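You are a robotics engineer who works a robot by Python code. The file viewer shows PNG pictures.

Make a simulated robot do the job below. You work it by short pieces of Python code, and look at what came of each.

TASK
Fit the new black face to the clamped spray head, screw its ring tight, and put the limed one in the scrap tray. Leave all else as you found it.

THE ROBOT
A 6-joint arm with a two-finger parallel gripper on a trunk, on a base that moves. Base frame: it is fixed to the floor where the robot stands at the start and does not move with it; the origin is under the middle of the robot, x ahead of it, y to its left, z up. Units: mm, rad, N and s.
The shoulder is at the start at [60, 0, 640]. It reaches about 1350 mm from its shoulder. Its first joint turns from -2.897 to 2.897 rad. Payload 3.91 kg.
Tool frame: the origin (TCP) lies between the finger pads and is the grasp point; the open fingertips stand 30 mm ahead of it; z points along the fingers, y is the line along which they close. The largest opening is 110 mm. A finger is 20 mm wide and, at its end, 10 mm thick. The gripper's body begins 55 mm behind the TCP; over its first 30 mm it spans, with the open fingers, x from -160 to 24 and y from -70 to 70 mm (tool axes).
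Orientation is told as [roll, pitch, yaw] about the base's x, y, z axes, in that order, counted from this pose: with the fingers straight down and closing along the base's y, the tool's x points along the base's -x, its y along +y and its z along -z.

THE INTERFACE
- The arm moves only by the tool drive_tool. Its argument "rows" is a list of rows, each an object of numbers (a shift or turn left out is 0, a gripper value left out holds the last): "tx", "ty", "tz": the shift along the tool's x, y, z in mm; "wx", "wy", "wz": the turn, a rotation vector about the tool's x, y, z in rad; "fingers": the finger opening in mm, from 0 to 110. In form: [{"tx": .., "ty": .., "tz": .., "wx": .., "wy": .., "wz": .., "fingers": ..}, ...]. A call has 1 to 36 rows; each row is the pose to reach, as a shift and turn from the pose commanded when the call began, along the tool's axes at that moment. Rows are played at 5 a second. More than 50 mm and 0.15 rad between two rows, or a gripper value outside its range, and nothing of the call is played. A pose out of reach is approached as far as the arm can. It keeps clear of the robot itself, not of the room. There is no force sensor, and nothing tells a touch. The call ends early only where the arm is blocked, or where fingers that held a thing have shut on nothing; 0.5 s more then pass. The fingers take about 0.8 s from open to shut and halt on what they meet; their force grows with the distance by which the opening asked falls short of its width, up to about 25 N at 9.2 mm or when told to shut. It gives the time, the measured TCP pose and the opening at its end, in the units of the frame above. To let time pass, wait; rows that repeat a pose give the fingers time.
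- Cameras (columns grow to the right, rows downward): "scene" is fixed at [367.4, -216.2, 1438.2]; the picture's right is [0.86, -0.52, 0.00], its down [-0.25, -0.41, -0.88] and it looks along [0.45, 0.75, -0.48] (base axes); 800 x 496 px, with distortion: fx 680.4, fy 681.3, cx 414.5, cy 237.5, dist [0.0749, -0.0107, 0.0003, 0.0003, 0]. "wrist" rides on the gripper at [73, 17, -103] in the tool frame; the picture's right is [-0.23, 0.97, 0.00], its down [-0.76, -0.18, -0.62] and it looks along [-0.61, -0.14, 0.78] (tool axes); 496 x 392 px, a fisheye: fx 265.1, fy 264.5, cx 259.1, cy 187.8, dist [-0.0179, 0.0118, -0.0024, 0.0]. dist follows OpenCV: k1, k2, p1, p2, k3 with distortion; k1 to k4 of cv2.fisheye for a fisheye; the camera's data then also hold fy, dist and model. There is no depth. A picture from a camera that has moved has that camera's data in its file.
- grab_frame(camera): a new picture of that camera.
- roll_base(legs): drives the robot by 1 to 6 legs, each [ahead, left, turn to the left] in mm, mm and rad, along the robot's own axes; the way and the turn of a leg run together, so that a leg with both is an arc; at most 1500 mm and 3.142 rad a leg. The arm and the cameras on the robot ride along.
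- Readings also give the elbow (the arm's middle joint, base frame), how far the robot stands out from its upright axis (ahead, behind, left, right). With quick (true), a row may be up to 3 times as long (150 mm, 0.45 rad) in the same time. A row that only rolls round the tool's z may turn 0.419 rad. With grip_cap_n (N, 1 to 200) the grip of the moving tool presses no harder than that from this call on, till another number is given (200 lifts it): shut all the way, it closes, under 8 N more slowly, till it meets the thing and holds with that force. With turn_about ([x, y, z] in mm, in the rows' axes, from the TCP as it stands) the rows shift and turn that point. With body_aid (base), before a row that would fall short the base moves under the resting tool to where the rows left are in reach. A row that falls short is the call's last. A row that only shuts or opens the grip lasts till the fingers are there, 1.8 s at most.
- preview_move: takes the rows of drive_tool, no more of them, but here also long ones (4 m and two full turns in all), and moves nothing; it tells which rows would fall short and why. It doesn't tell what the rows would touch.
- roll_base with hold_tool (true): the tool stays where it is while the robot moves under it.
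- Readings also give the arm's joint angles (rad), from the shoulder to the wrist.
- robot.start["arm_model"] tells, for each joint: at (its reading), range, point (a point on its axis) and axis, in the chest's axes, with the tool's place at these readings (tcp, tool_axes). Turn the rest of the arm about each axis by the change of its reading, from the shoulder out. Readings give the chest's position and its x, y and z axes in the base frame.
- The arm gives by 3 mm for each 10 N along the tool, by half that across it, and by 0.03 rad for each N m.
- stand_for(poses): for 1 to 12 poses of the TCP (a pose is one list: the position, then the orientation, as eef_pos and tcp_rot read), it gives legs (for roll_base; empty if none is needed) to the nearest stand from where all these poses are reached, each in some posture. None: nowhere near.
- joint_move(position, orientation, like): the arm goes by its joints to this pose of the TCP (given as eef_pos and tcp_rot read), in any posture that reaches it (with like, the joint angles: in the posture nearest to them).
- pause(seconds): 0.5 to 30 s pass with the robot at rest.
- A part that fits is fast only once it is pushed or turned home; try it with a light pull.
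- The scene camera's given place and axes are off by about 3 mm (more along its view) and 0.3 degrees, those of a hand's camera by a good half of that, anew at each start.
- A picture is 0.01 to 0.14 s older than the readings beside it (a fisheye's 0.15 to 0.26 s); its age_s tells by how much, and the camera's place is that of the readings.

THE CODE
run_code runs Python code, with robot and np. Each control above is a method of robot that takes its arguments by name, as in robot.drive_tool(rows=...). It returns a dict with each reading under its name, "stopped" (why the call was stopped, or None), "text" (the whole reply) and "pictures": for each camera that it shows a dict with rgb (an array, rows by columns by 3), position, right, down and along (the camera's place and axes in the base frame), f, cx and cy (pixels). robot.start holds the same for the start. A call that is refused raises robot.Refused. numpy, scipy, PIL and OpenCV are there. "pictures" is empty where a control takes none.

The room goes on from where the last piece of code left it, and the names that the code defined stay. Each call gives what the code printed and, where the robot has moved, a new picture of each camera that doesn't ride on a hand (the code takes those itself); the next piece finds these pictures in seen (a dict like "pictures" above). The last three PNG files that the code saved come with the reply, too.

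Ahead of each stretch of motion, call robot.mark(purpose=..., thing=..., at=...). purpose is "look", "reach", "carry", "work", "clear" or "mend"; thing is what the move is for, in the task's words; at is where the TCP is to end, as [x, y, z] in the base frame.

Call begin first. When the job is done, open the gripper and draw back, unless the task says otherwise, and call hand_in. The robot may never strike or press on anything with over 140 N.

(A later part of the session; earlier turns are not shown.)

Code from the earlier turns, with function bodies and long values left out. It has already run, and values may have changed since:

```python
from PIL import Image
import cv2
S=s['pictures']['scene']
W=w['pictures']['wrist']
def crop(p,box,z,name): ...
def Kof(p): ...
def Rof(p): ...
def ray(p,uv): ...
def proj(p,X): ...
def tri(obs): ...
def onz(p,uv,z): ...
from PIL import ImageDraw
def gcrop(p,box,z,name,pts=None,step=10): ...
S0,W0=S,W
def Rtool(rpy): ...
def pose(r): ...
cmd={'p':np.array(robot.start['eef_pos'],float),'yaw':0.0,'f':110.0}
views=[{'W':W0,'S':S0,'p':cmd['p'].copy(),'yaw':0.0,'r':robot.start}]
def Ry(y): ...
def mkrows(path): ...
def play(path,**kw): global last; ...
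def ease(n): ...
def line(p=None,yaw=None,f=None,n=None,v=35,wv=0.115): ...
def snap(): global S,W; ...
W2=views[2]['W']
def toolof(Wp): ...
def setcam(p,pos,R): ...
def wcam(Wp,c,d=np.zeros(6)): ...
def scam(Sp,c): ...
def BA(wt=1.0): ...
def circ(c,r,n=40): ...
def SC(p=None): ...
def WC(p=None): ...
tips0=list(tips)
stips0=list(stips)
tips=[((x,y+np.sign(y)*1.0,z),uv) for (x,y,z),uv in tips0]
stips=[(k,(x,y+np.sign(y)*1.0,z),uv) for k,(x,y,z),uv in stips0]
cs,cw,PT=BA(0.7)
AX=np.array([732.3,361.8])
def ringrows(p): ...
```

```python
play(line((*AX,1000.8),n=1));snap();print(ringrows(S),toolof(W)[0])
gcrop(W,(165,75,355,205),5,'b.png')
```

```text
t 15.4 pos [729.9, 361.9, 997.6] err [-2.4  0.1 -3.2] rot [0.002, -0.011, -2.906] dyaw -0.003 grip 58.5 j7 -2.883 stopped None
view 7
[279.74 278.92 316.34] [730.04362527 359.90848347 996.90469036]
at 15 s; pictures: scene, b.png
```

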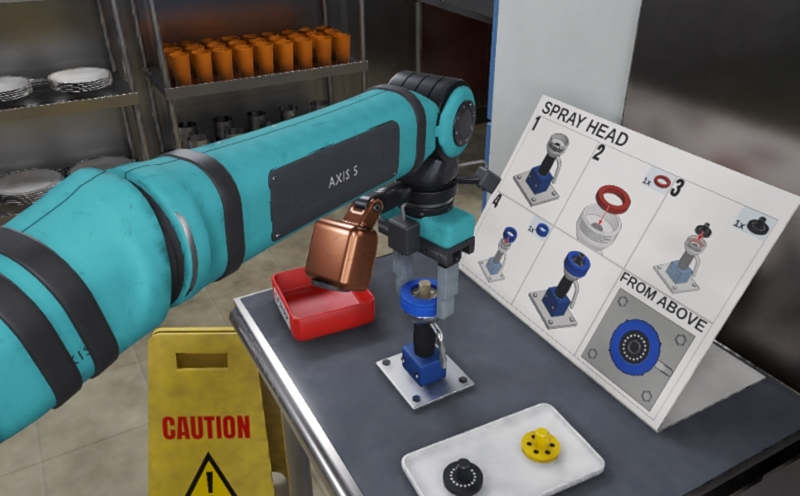

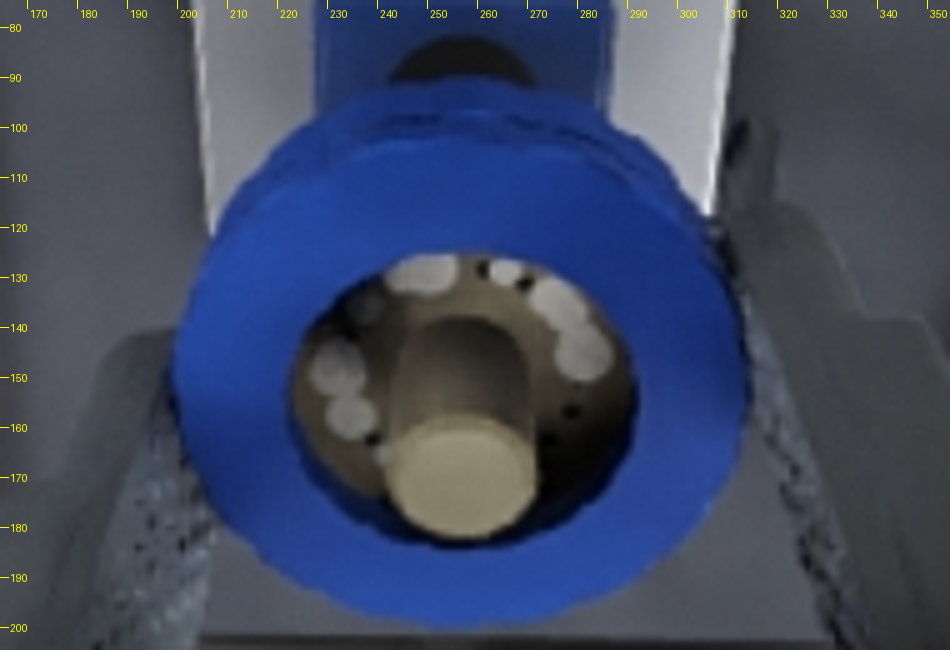

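```python
robot.mark(purpose='work',thing='ring of the spray head',at=[730,360,1000])
play([((*AX,997.5),cmd['yaw'],74),((*AX,997.5),cmd['yaw'],74)])
pth=line((731.8,361.2,996.3),yaw=-2.35,n=18)
play(pth+[(pth[-1][0],-2.35,0)]);snap();print(ringrows(S),toolof(W)[0])
gcrop(W,(165,75,355,205),5,'a.png')
AX=np.array([731.8,361.2])
play(line((*AX,1001),yaw=0.8,n=13));snap();print(ringrows(S),toolof(W)[0])
gcrop(W,(165,75,355,205),5,'b.png');gcrop(S,(375,255,475,335),10,'c.png',proj(SC(),np.r_[circ(PT['ring'],29.6),circ(PT['ring']-[0,0,18],29.6)]))
```

```text
t 16.1 pos [730.4, 358.9, 998.4] err [-1.9 -2.9  0.9] rot [0.004, -0.001, -2.905] dyaw -0.002 grip 73.8 j7 -2.883 stopped None
t 21.0 pos [731.2, 359.8, 998.0] err [-0.6 -1.4  1.7] rot [0.001, -0.002, -2.352] dyaw -0.002 grip 57.8 j7 2.847 stopped None
view 8
code16:7: RuntimeWarning: invalid value encountered in scalar divide
  out.append(v0+.5+(g*np.arange(len(g))).sum()/g.sum())
[   nan 280.1  316.44] [729.03915868 360.98193245 997.95551703]
t 24.2 pos [729.6, 360.8, 999.5] err [-2.2 -0.4 -1.5] rot [0.002, -0.004, 0.801] dyaw 0.001 grip 57.8 j7 -0.305 stopped None
view 9
[278.98 278.98 315.86] [729.83512479 359.87286822 999.47604335]
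at 24 s; pictures: scene, a.png, b.png, c.png
```

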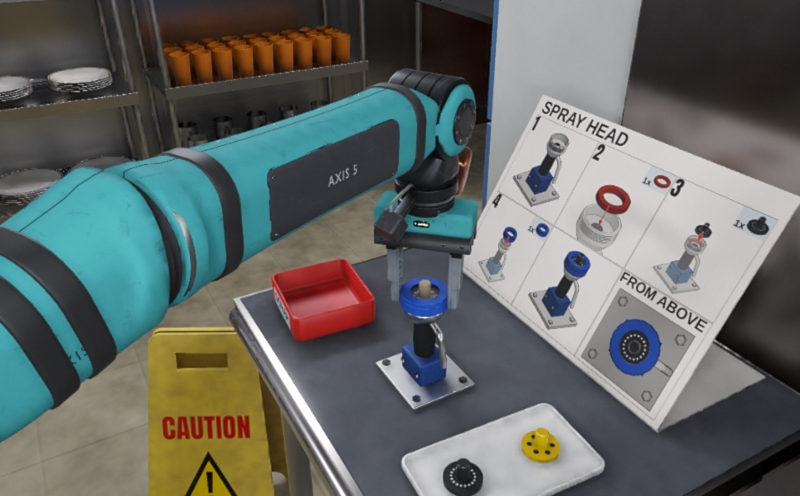

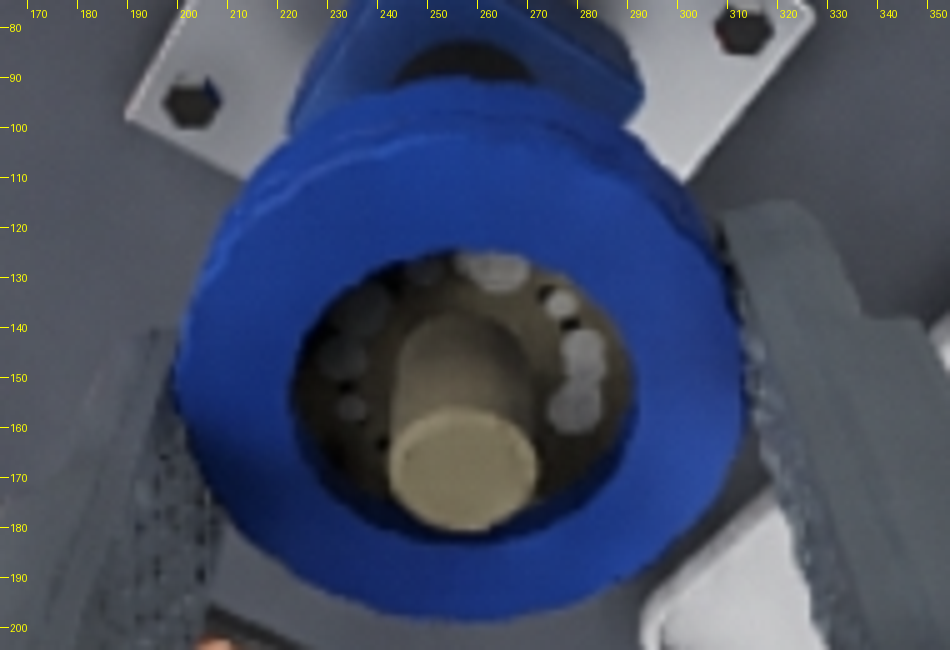

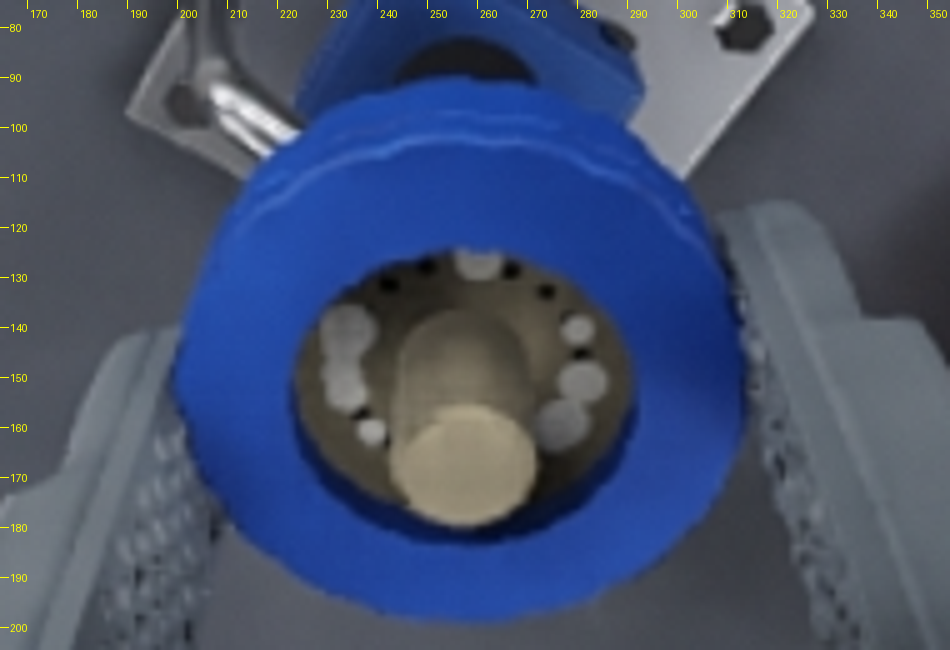

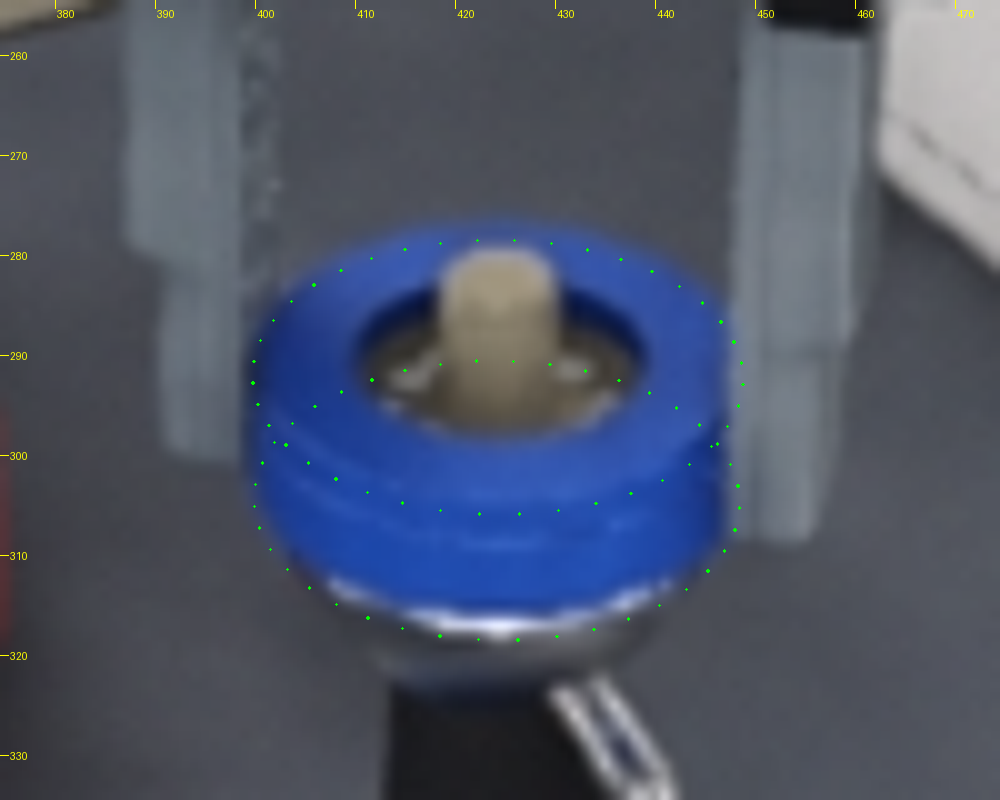

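```python
play(line((*AX,1003),yaw=2.1,n=6));snap();print(ringrows(S),toolof(W)[0])
if last['eef_pos'][2]<1002:
    play(line((*AX,1003.8),yaw=3.38,n=6));snap();print(ringrows(S),toolof(W)[0])
gcrop(W,(165,75,355,205),5,'b.png');gcrop(S,(375,255,475,335),10,'c.png',proj(SC(),np.r_[circ(PT['ring'],29.6),circ(PT['ring']-[0,0,18],29.6)]))
```

```text
t 25.9 pos [730.2, 361.3, 998.6] err [-1.6  0.1 -4.4] rot [0.0, -0.003, 2.099] dyaw -0.001 grip 57.8 j7 -1.606 stopped None
view 10
[277.06 279.17 315.8 ] [729.39966951 360.57773356 997.86776861]
t 27.6 pos [730.9, 360.5, 999.9] err [-0.9 -0.7 -3.9] rot [-0.003, -0.002, -2.908] dyaw -0.005 grip 57.8 j7 -2.882 stopped None
view 11
[278.86 277.97 315.33] [728.84551529 358.9314767  999.197999  ]
at 28 s; pictures: scene, b.png, c.png
```

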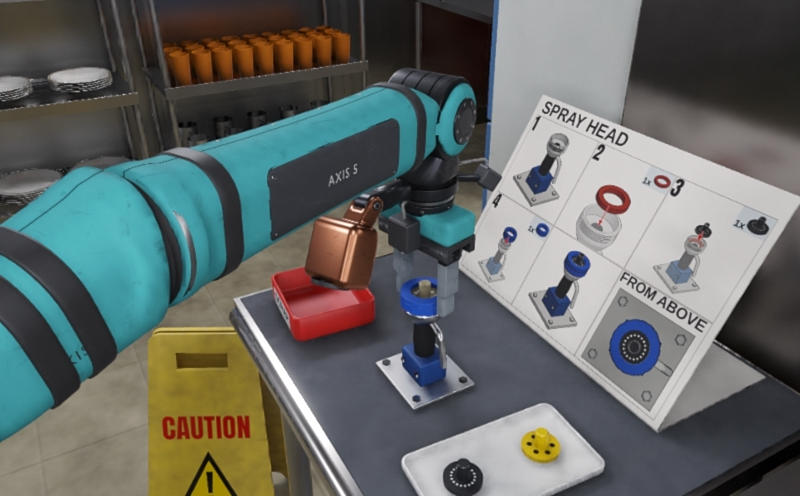

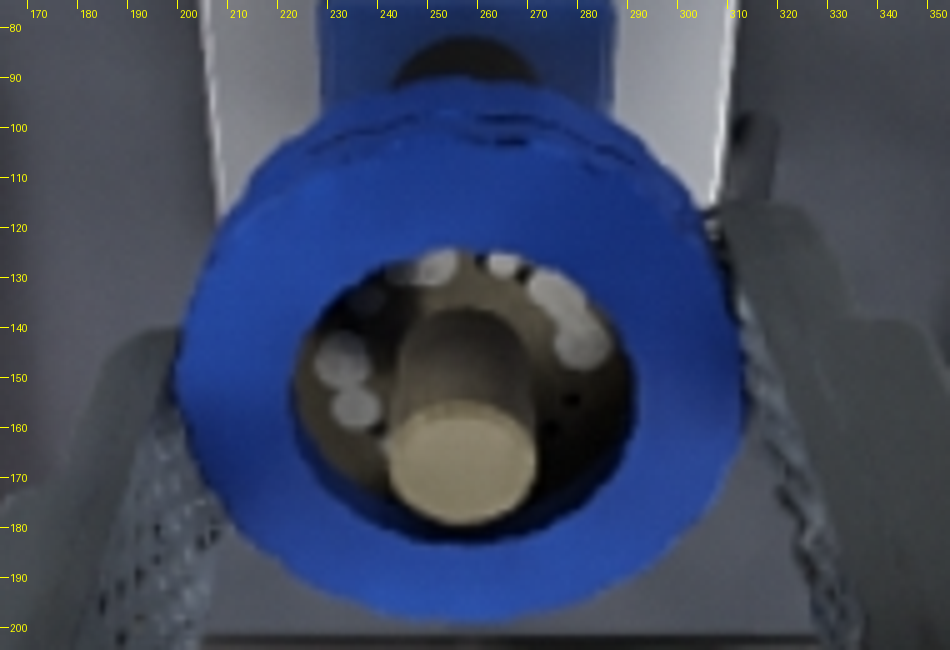

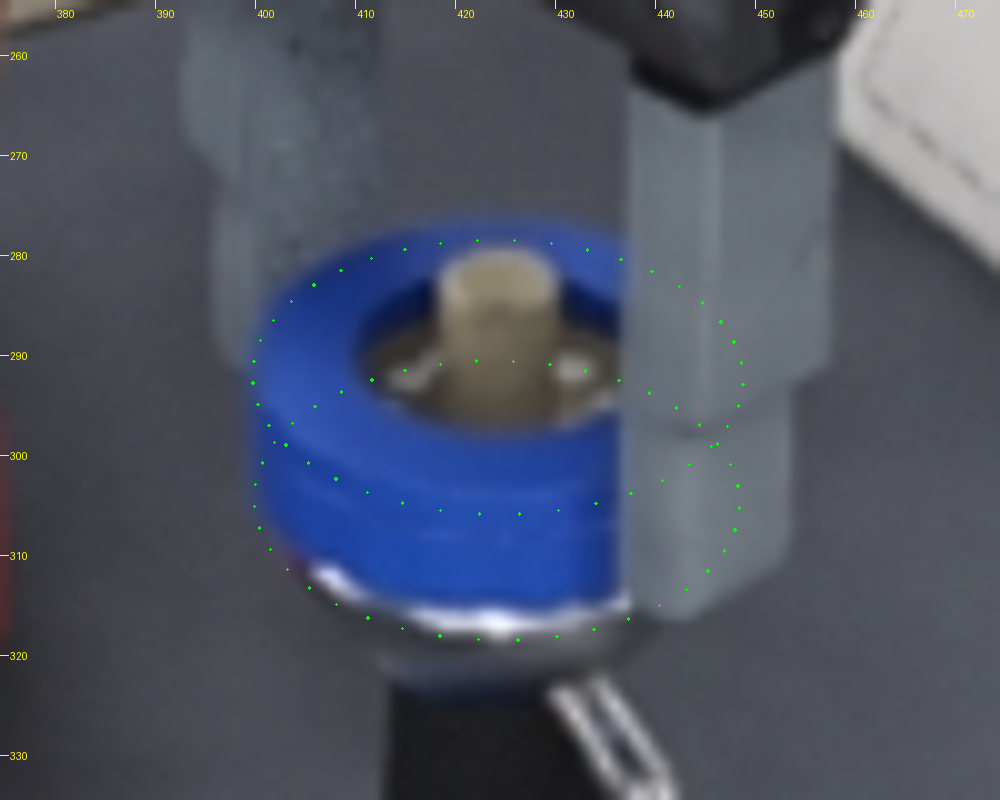

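```python
robot.mark(purpose='work',thing='ring of the spray head',at=[730,360,1004])
play([((*AX,999),cmd['yaw'],74),((*AX,999),cmd['yaw'],74)])
pth=line((*AX,997.8),yaw=-2.35,n=18)
play(pth+[(pth[-1][0],-2.35,0)]);snap();print(toolof(W)[0])
gcrop(W,(165,75,355,205),5,'a.png')
for y,z in[(-0.9,1004),(0.55,1004.5),(2.0,1005),(3.38,1005.5)]:
    play(line((*AX,z),yaw=y,n=6));snap();print(ringrows(S),toolof(W)[0])
    if (last['eef_pos'][2]+toolof(W)[0][2])/2>z-1.6: break
gcrop(W,(165,75,355,205),5,'b.png');gcrop(S,(375,255,475,335),10,'c.png',proj(SC(),np.r_[circ(PT['ring'],29.6),circ(PT['ring']-[0,0,18],29.6)]))
```

```text
t 28.2 pos [728.9, 359.6, 1001.1] err [-2.9 -1.6  2.1] rot [-0.003, -0.005, -2.9] dyaw 0.003 grip 73.7 j7 -2.89 stopped None
t 33.1 pos [730.3, 360.4, 998.9] err [-1.5 -0.8  1.1] rot [0.0, -0.003, -2.354] dyaw -0.004 grip 58.5 j7 2.848 stopped None
view 12
[728.28840676 360.41672048 998.68040373]
t 34.9 pos [731.2, 359.9, 999.7] err [-0.6 -1.3 -4.3] rot [0.003, -0.003, -0.902] dyaw -0.002 grip 58.5 j7 1.396 stopped None
view 13
[278.02 278.65 315.28] [729.09744018 359.79070611 999.66493598]
t 36.6 pos [732.0, 361.6, 1000.4] err [ 0.2  0.4 -4.1] rot [-0.001, -0.001, 0.55] dyaw 0.0 grip 58.5 j7 -0.058 stopped None
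view 14
[278.05 278.06 314.96] [ 730.3239485   361.13132362 1000.42163444]
t 38.4 pos [730.7, 361.3, 999.6] err [-1.1  0.1 -5.4] rot [0.0, -0.005, 2.006] dyaw 0.006 grip 58.5 j7 -1.513 stopped None
view 15
[276.98 278.05 314.89] [ 728.57934434  361.00017695 1000.34610744]
t 40.3 pos [731.8, 362.3, 1000.1] err [ 0.   1.1 -5.4] rot [-0.001, -0.005, -2.9] dyaw 0.003 grip 58.5 j7 -2.89 stopped None
view 16
[277.93 276.95 314.5 ] [ 728.11992843  360.11733688 1000.49434261]
at 40 s; pictures: scene, a.png, b.png, c.png
```

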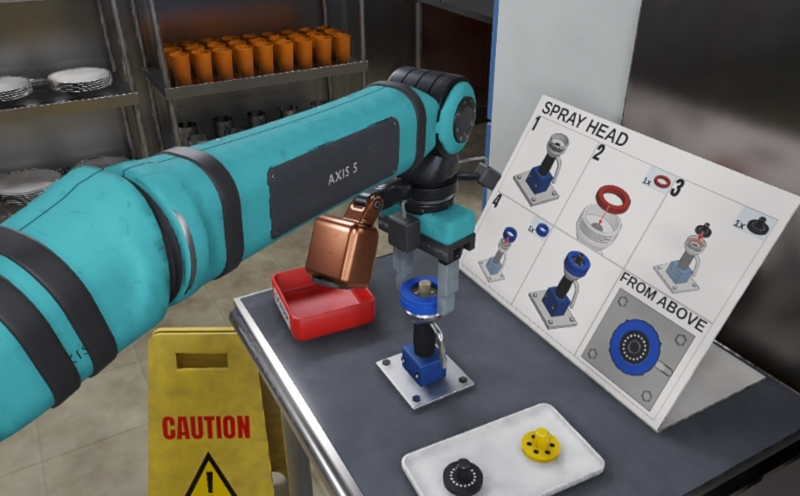

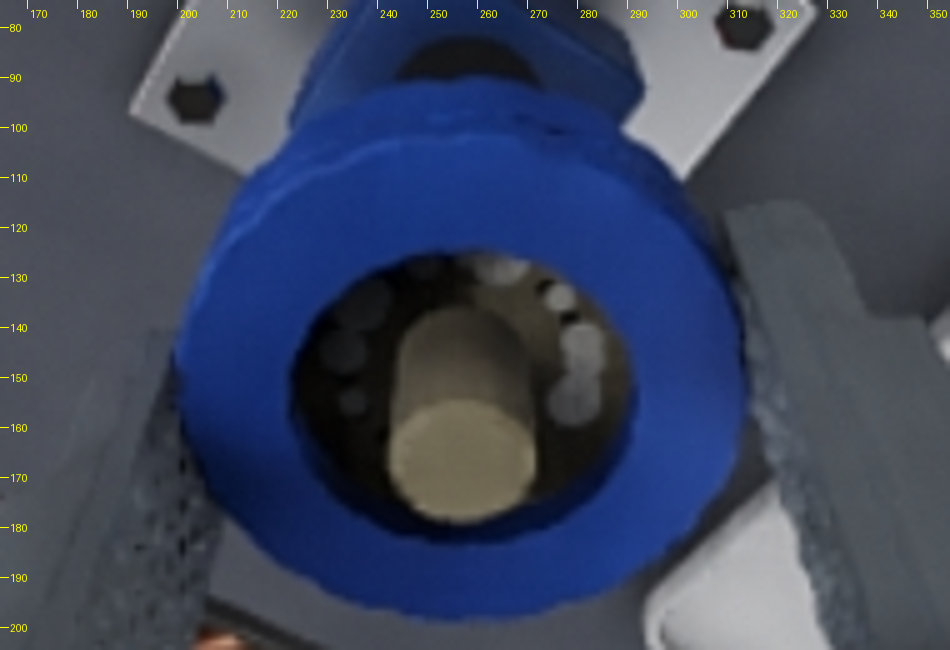

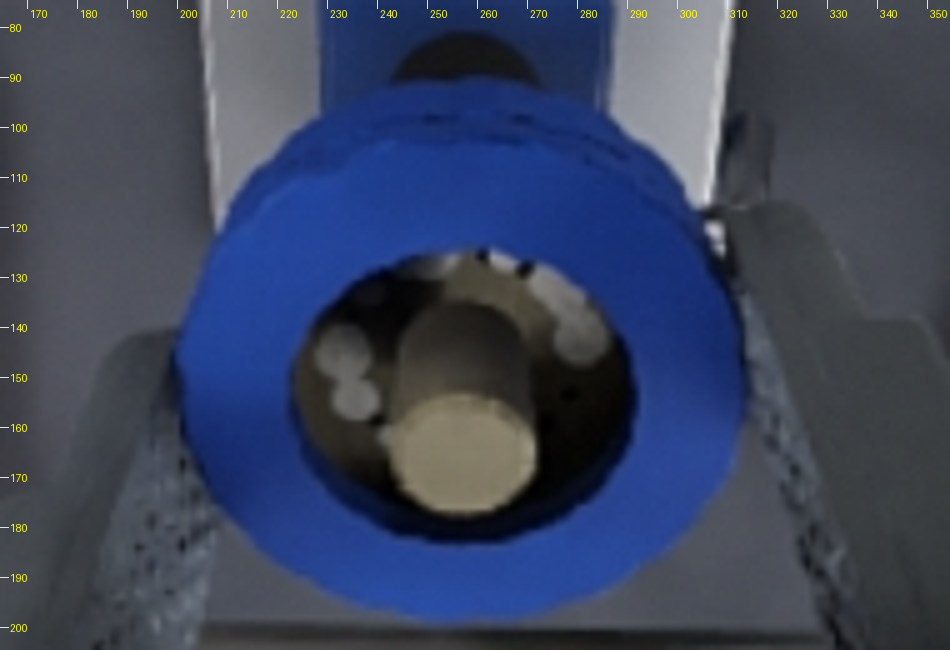

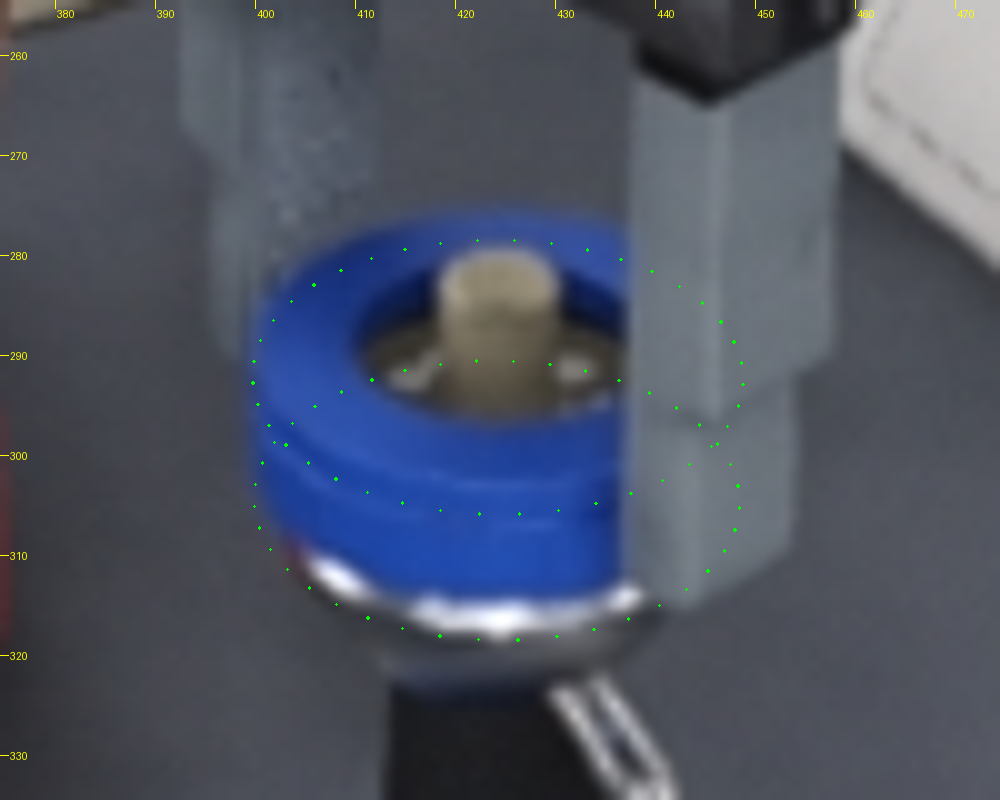

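```python
robot.mark(purpose='work',thing='ring of the spray head',at=[730,360,1005])
play([((*AX,1000),cmd['yaw'],74),((*AX,1000),cmd['yaw'],74)])
pth=line((*AX,999.2),yaw=-2.35,n=18)
play(pth+[(pth[-1][0],-2.35,0)]);snap();print(toolof(W)[0])
gcrop(W,(165,75,355,205),5,'a.png')
for y,z in[(-0.3,1005),(1.55,1005.5),(3.38,1006)]:
    play(line((*AX,z),yaw=y,n=8));snap();print(ringrows(S),toolof(W)[0])
    if (last['eef_pos'][2]+toolof(W)[0][2])/2>z-1.6: break
gcrop(W,(165,75,355,205),5,'b.png');gcrop(S,(375,255,475,335),10,'c.png',proj(SC(),np.r_[circ(PT['ring'],29.6),circ(PT['ring']-[0,0,18],29.6)]))
```

```text
t 41.1 pos [732.1, 360.3, 1001.7] err [ 0.3 -0.9  1.7] rot [-0.001, -0.005, -2.898] dyaw 0.005 grip 73.6 j7 -2.892 stopped None
t 45.9 pos [730.1, 359.9, 1000.8] err [-1.7 -1.3  1.6] rot [0.001, -0.002, -2.353] dyaw -0.003 grip 58.0 j7 2.847 stopped None
view 17
[ 729.7194449   359.59235439 1000.225134  ]
t 48.1 pos [730.0, 359.6, 1006.6] err [-1.8 -1.6  1.6] rot [-0.006, 0.006, -0.301] dyaw -0.001 grip 58.0 j7 0.794 stopped None
view 18
[273.64 274.91 311.78] [ 728.96391947  359.07642278 1007.09429033]
at 48 s; pictures: scene, a.png, b.png, c.png
```

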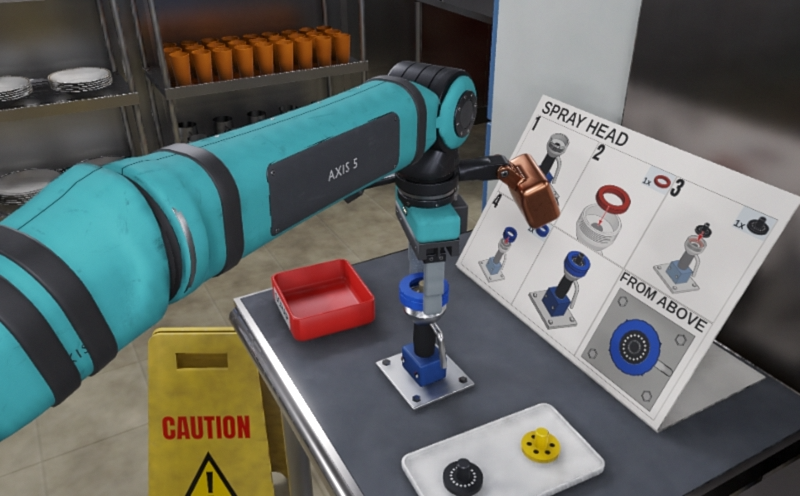

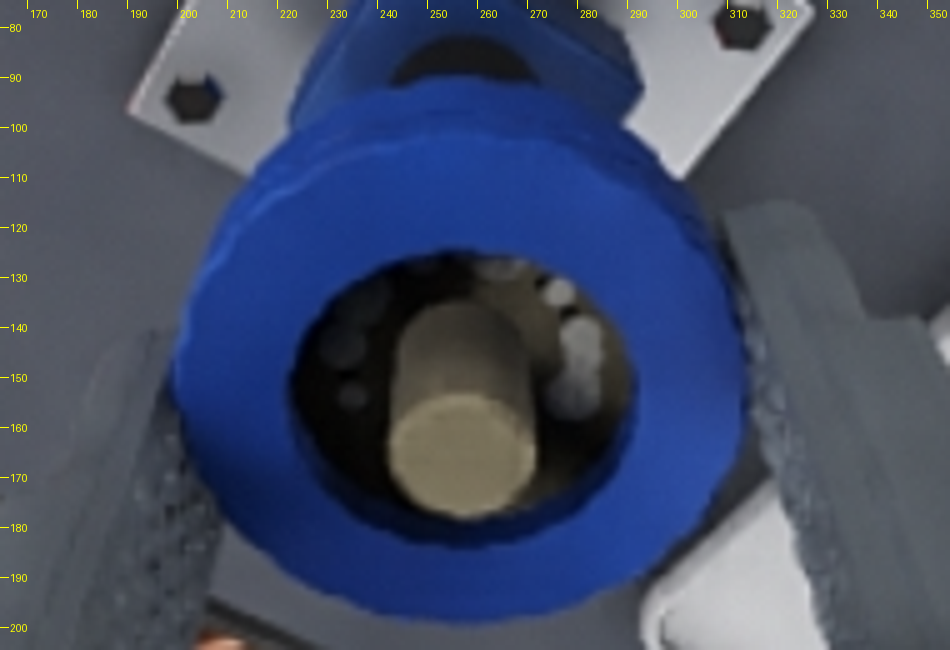

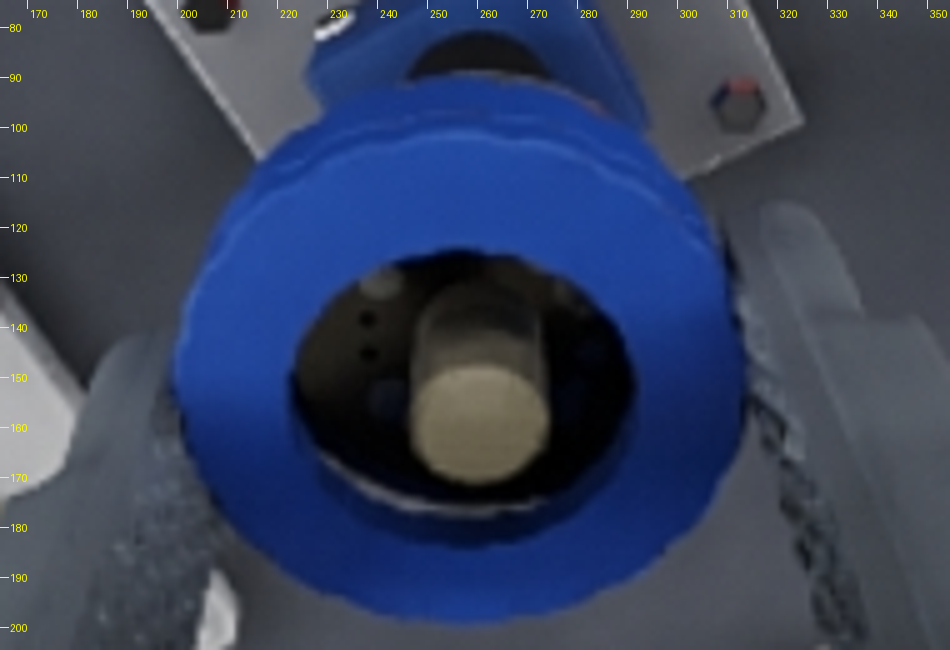

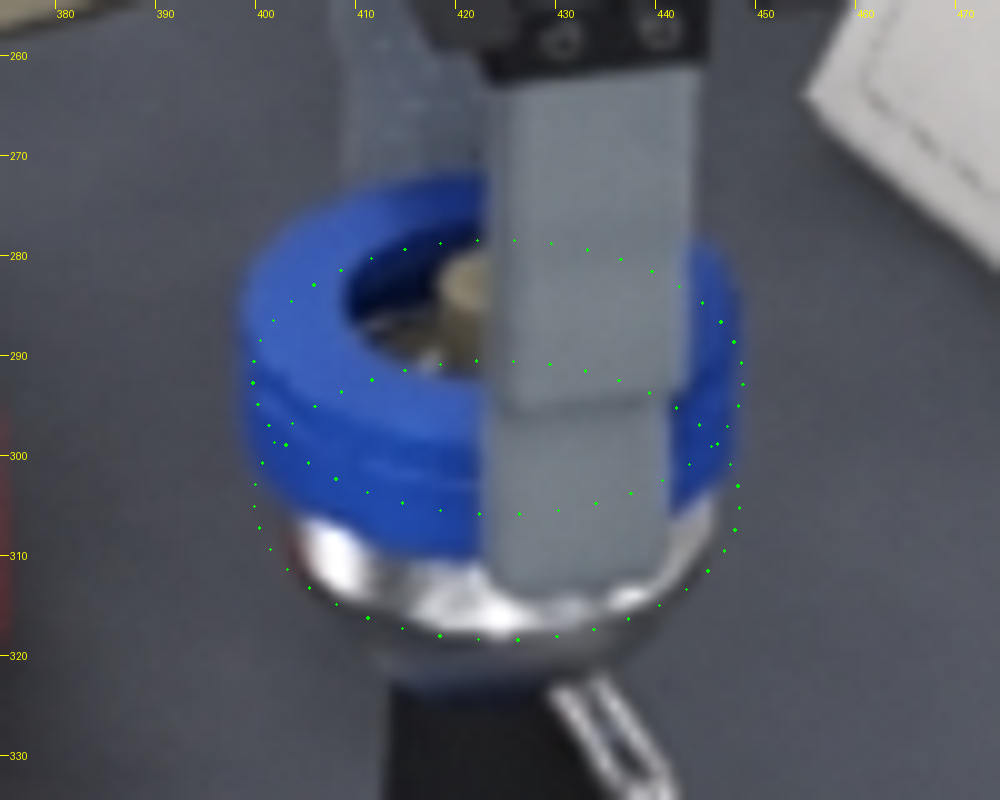

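```python
def ortho(p,z,x0,x1,y0,y1,s):
    xs=np.arange(x1,x0,-1/s);ys=np.arange(y1,y0,-1/s);G=np.stack(np.meshgrid(xs,ys,indexing='ij'),-1)
    uv=proj(p,np.c_[G.reshape(-1,2),np.full(G.size//2,z)]).reshape(*G.shape).astype(np.float32)
    return cv2.remap(p['rgb'],uv[...,0],uv[...,1],cv2.INTER_CUBIC)
im=Image.fromarray(ortho(SC(S0),852,550,1000,80,700,1.6));d=ImageDraw.Draw(im)
for x in range(600,1000,50): d.line([(0,(1000-x)*1.6),(12,(1000-x)*1.6)],fill='yellow');d.text((14,(1000-x)*1.6-5),str(x),fill='yellow')
for y in range(100,700,50): d.line([((700-y)*1.6,0),((700-y)*1.6,12)],fill='yellow');d.text(((700-y)*1.6,14),str(y),fill='yellow')
d.ellipse([(700-325)*1.6,(1000-866)*1.6,(700-265)*1.6,(1000-806)*1.6],outline='lime');im.save('a.png')
gcrop(S0,(395,385,480,420),12,'b.png',proj(SC(),np.array([PT[k]-[0,0,h] for k in('cB','cC') for h in(0,3,6)])))
for uv in [(298,341),(374,321)]: print(onz(SC(),uv,852))
print(tri([(SC(),(344,258.5)),(WC(W0),(430,159))]),tri([(SC(),(292.5,317)),(WC(W0),(380.5,101))]))
print(tri([(SC(),(657,432)),(WC(W2),(463.5,71.5))]))
```

```text
[618.15167428 509.26455352 852.        ]
[729.77213887 495.42545603 852.        ]
(array([741.5, 612.5, 894. ]), [array([ 0.3, -0.3]), array([-0.1, -0.4])]) (array([613.5, 504.4, 898.4]), [array([ 0.9, -0.6]), array([-0.1, -0.9])])
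(array([907.9, 135.2, 855.8]), [array([ 1.1, -0.7]), array([-0.9,  0.2])])
at 48 s; pictures: a.png, b.png
```

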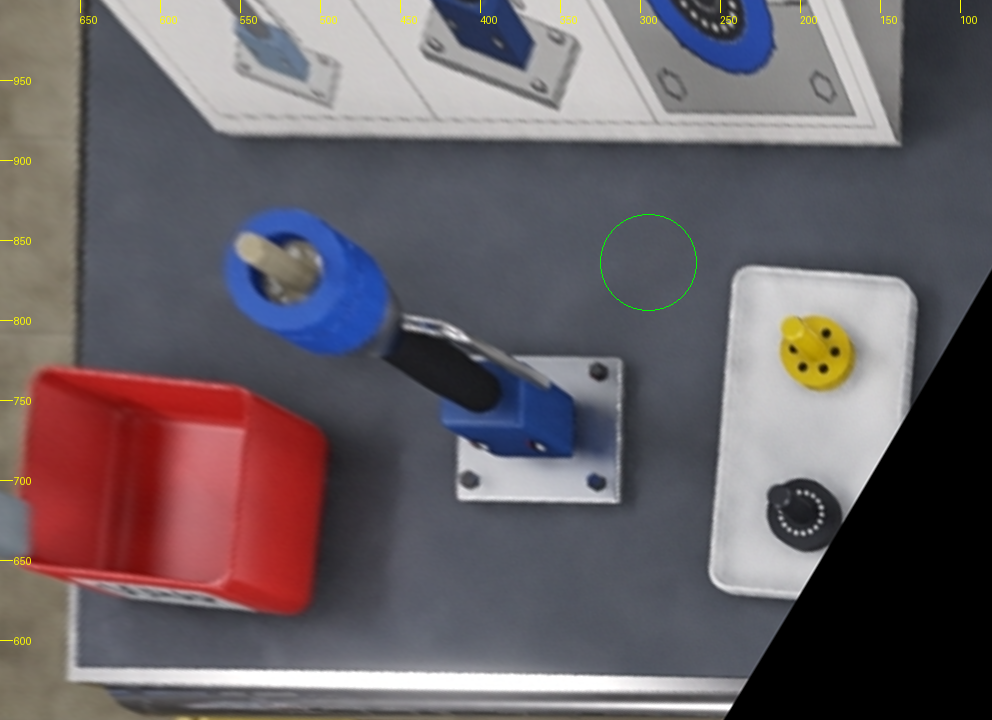

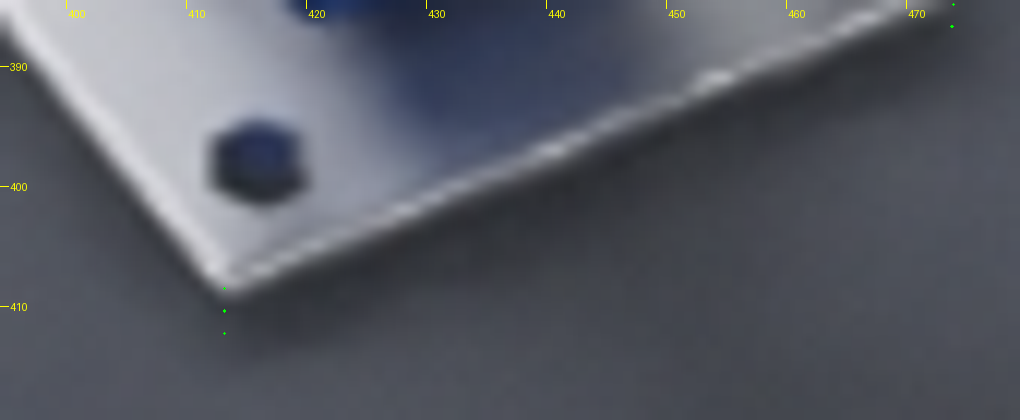

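```python
from scipy.ndimage import gaussian_filter1d
def curve(wps,r=18,v=32,wv=0.25,endslow=0.35):
    # wps: (x,y,z,yaw,fingers); rounded corners, eased ends
    Q=np.array([[*cmd['p'],cmd['yaw'],cmd['f']]]+[list(w) for w in wps],float)
    d=np.maximum(np.linalg.norm(np.diff(Q[:,:3],axis=0),axis=1),np.abs(np.diff(Q[:,3]))*v/wv);L=np.r_[0,np.cumsum(d)]
    N=int(L[-1])+1;s=np.linspace(0,L[-1],N);D=np.stack([np.interp(s,L,Q[:,i]) for i in range(5)],1)
    m=min(N-1,int(3*r));E=np.r_[2*D[0]-D[m:0:-1],D,2*D[-1]-D[-2:-m-2:-1]]
    D=gaussian_filter1d(E,r/2,axis=0)[m:m+N];D[-1]=Q[-1]
    sp=v*np.minimum(1,endslow+np.minimum(s,L[-1]-s)/60);t=np.r_[0,np.cumsum(np.diff(s)/sp[1:])]
    n=int(np.ceil(t[-1]));tt=np.arange(1,n+1)/n*t[-1]
    O=np.stack([np.interp(tt,t,D[:,i]) for i in range(5)],1)
    return [(o[:3],o[3],float(np.clip(o[4],0,110))) for o in O]
RP=np.array([837.5,296.5]);RY=-1.35
robot.mark(purpose='carry',thing='ring of the spray head',at=[836,295,884])
pth=curve([(*AX,1048,-0.4,0),(*RP,1040,RY,0),(*RP,884.5,RY,0)]);print(len(pth))
play(pth);snap();print(toolof(W)[0])
crop(W,(0,0,496,392),2,'a.png');gcrop(S,(380,230,620,420),5,'b.png')
```

```text
12
Traceback (most recent call last):
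  File "code23", line 17, in <module>
    play(pth);snap();print(toolof(W)[0])
    ~~~~^^^^^
  File "code6", line 13, in play
    r=robot.drive_tool(rows=mkrows(path),**kw)
Refused: row 3 steps farther than a row can; nothing moved
at 48 s; pictures: scene
```

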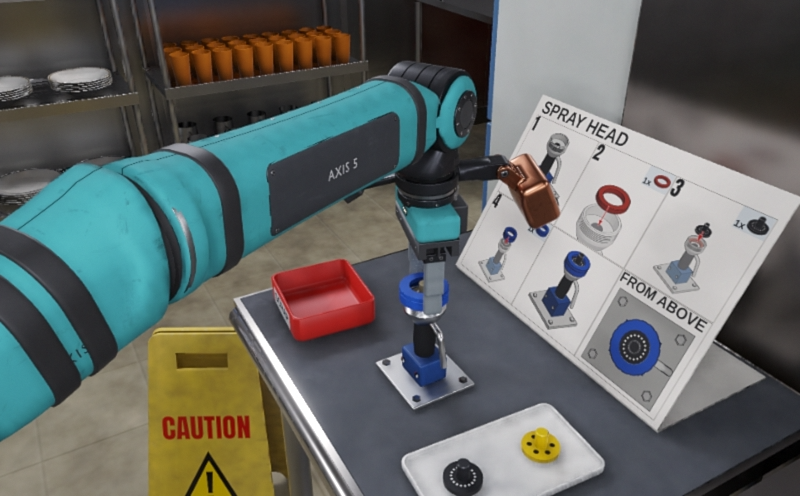

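```python
curve.__defaults__=(18,30,0.14,0.3)
pth=curve([(*AX,1048,-0.4,0),(*RP,1040,-1.15,0),(*RP,985,RY,0),(*RP,884.5,RY,0)]);print(len(pth))
play(pth);snap();print(toolof(W)[0])
crop(W,(0,0,496,392),2,'a.png');gcrop(S,(380,230,620,420),5,'b.png')
```

```text
14
t 51.6 pos [835.0, 294.3, 886.1] err [-2.5 -2.2  1.6] rot [0.002, 0.001, -1.349] dyaw 0.001 grip 58.0 j7 1.712 stopped None
view 19
[834.9413706  294.59472027 885.32509419]
at 52 s; pictures: scene, a.png, b.png
```

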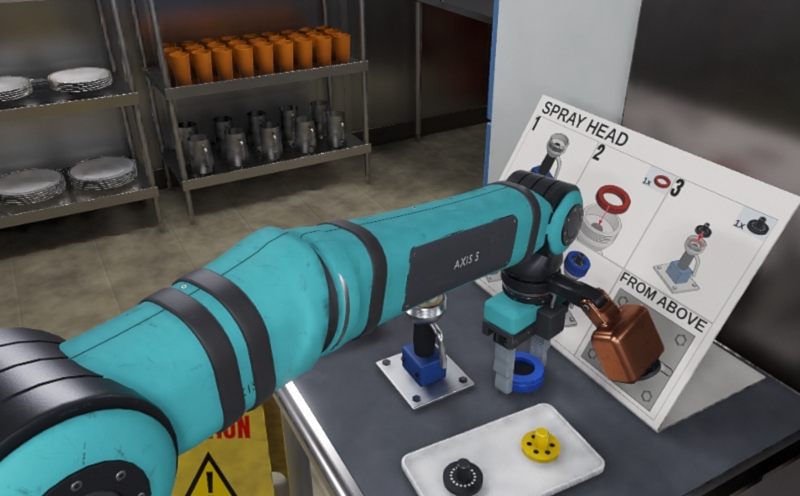

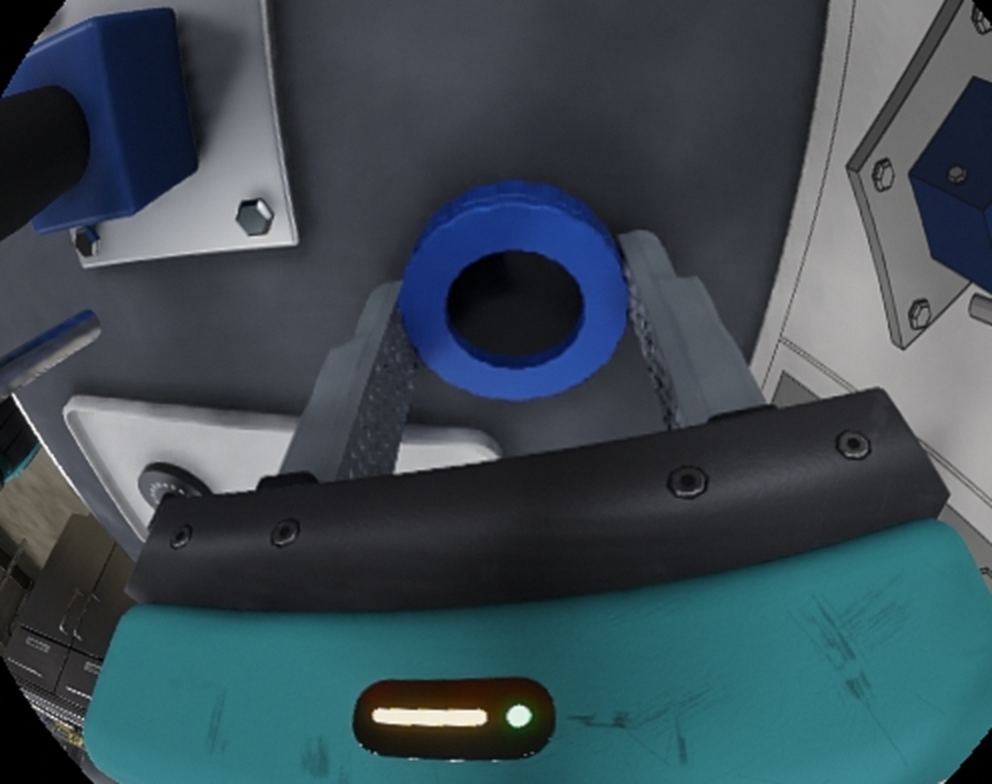

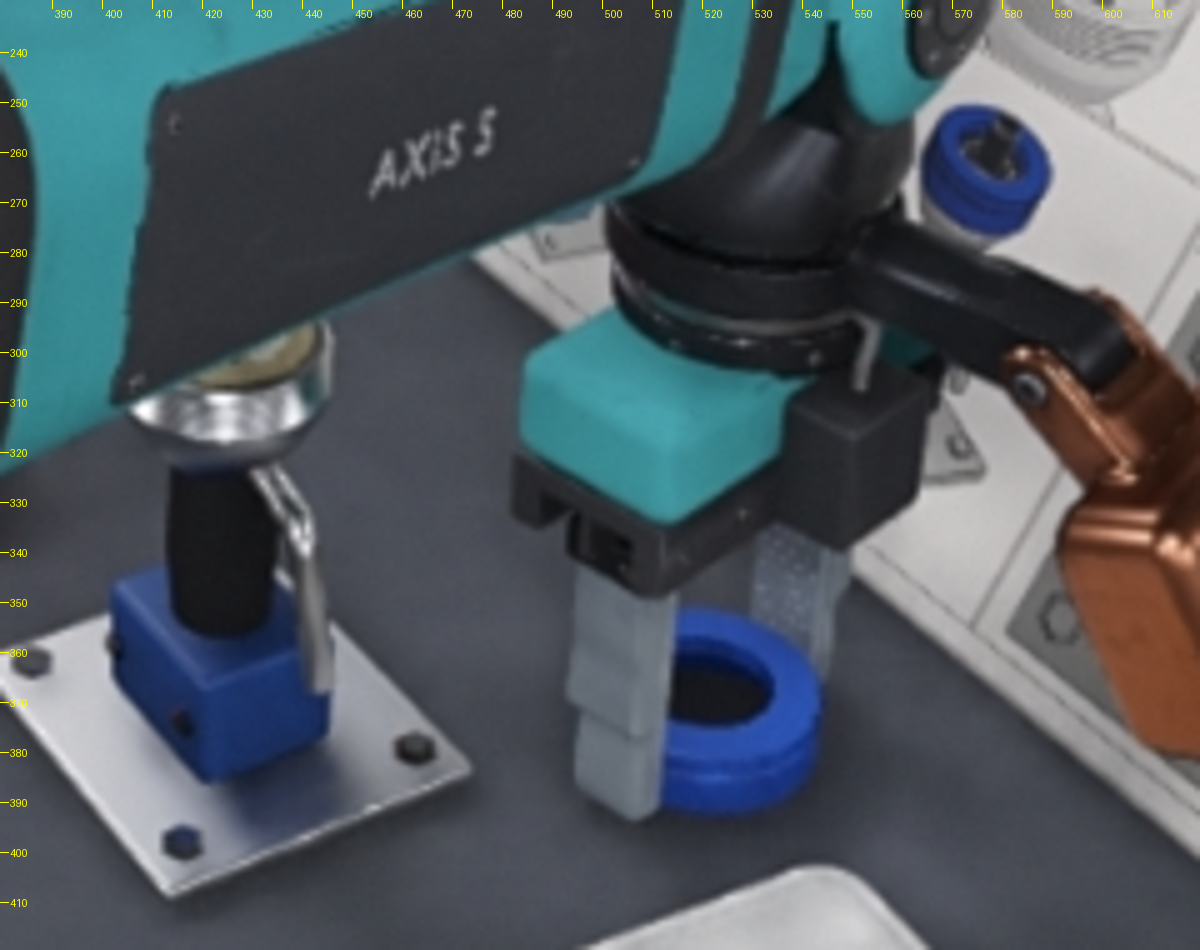

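```python
play(line((*RP,881.5),n=1));snap();print(toolof(W)[0])
gcrop(S,(480,340,560,410),8,'b.png');gcrop(views[-2]['S'],(480,340,560,410),8,'a.png')
```

```text
t 51.9 pos [835.3, 294.3, 885.8] err [-2.2 -2.2  4.3] rot [-0.002, 0.001, -1.353] dyaw -0.003 grip 58.0 j7 1.712 stopped None
view 20
[835.21029068 294.60245472 885.01914774]
at 52 s; pictures: scene, b.png, a.png
```

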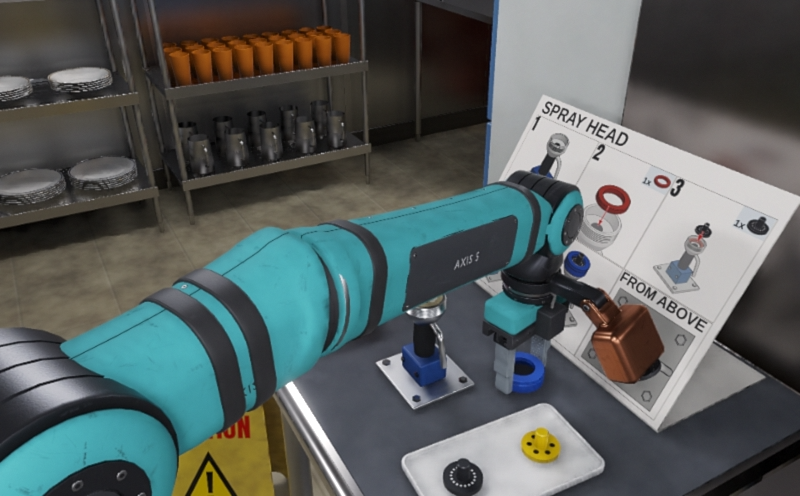

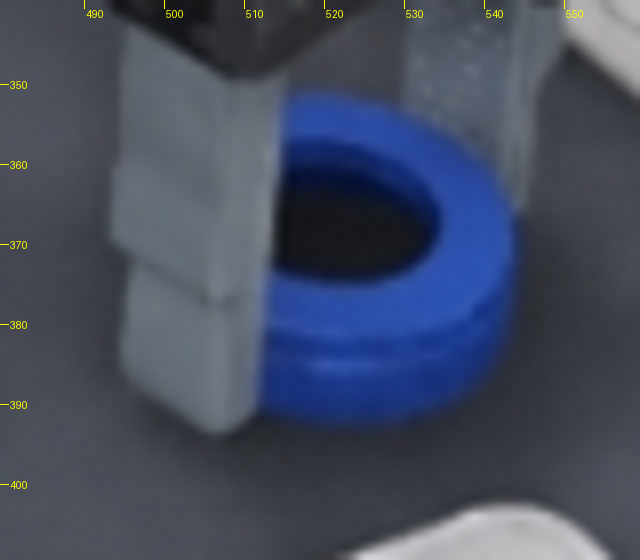

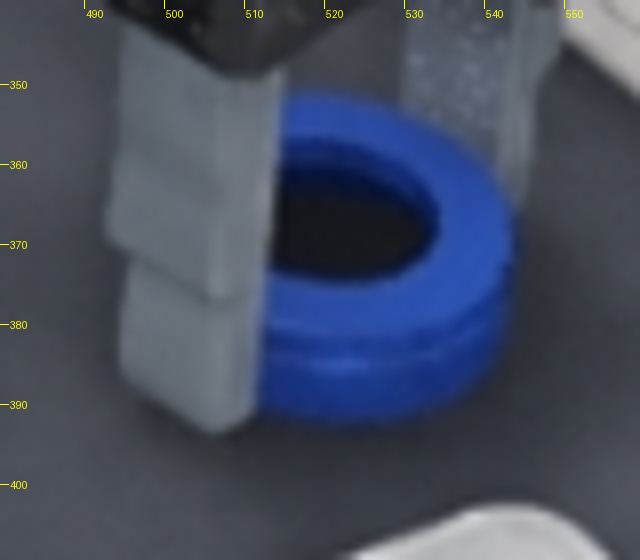

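```python
snap();z=toolof(W)[0][2];print(z)
robot.mark(purpose='clear',thing='ring of the spray head',at=[835,294,990])
play([((*RP,883.5),RY,76),((*RP,884.5),RY,76)]);snap();print(toolof(W)[0])
gcrop(S,(480,340,560,410),8,'b.png')
robot.mark(purpose='reach',thing='limed face',at=[730,360,1009])
play(curve([(*RP,985,RY,76),(*RP,1055,-1.15,66),(*AX,1055,-0.45,44),(*AX,1035,-0.4,40)]));snap();print(toolof(W)[0])
crop(W,(0,0,496,392),2,'a.png');gcrop(W,(195,65,325,185),8,'c.png',proj(WC(),np.r_[circ(PT['knob'],7,16),circ(PT['knob']-[0,0,18],21)]))
```

```text
view 21
885.0191477409949
t 52.8 pos [835.3, 294.8, 886.3] err [-2.2 -1.7  1.8] rot [-0.002, 0.001, -1.353] dyaw -0.003 grip 76.5 j7 1.714 stopped None
view 22
[834.39031356 294.03269347 885.21493254]
t 56.4 pos [730.3, 360.6, 1036.4] err [-1.5 -0.6  1.4] rot [0.002, 0.002, -0.4] dyaw 0.0 grip 39.4 j7 0.892 stopped None
view 23
[ 730.41657462  359.29050468 1036.98675443]
at 56 s; pictures: scene, b.png, a.png, c.png
```

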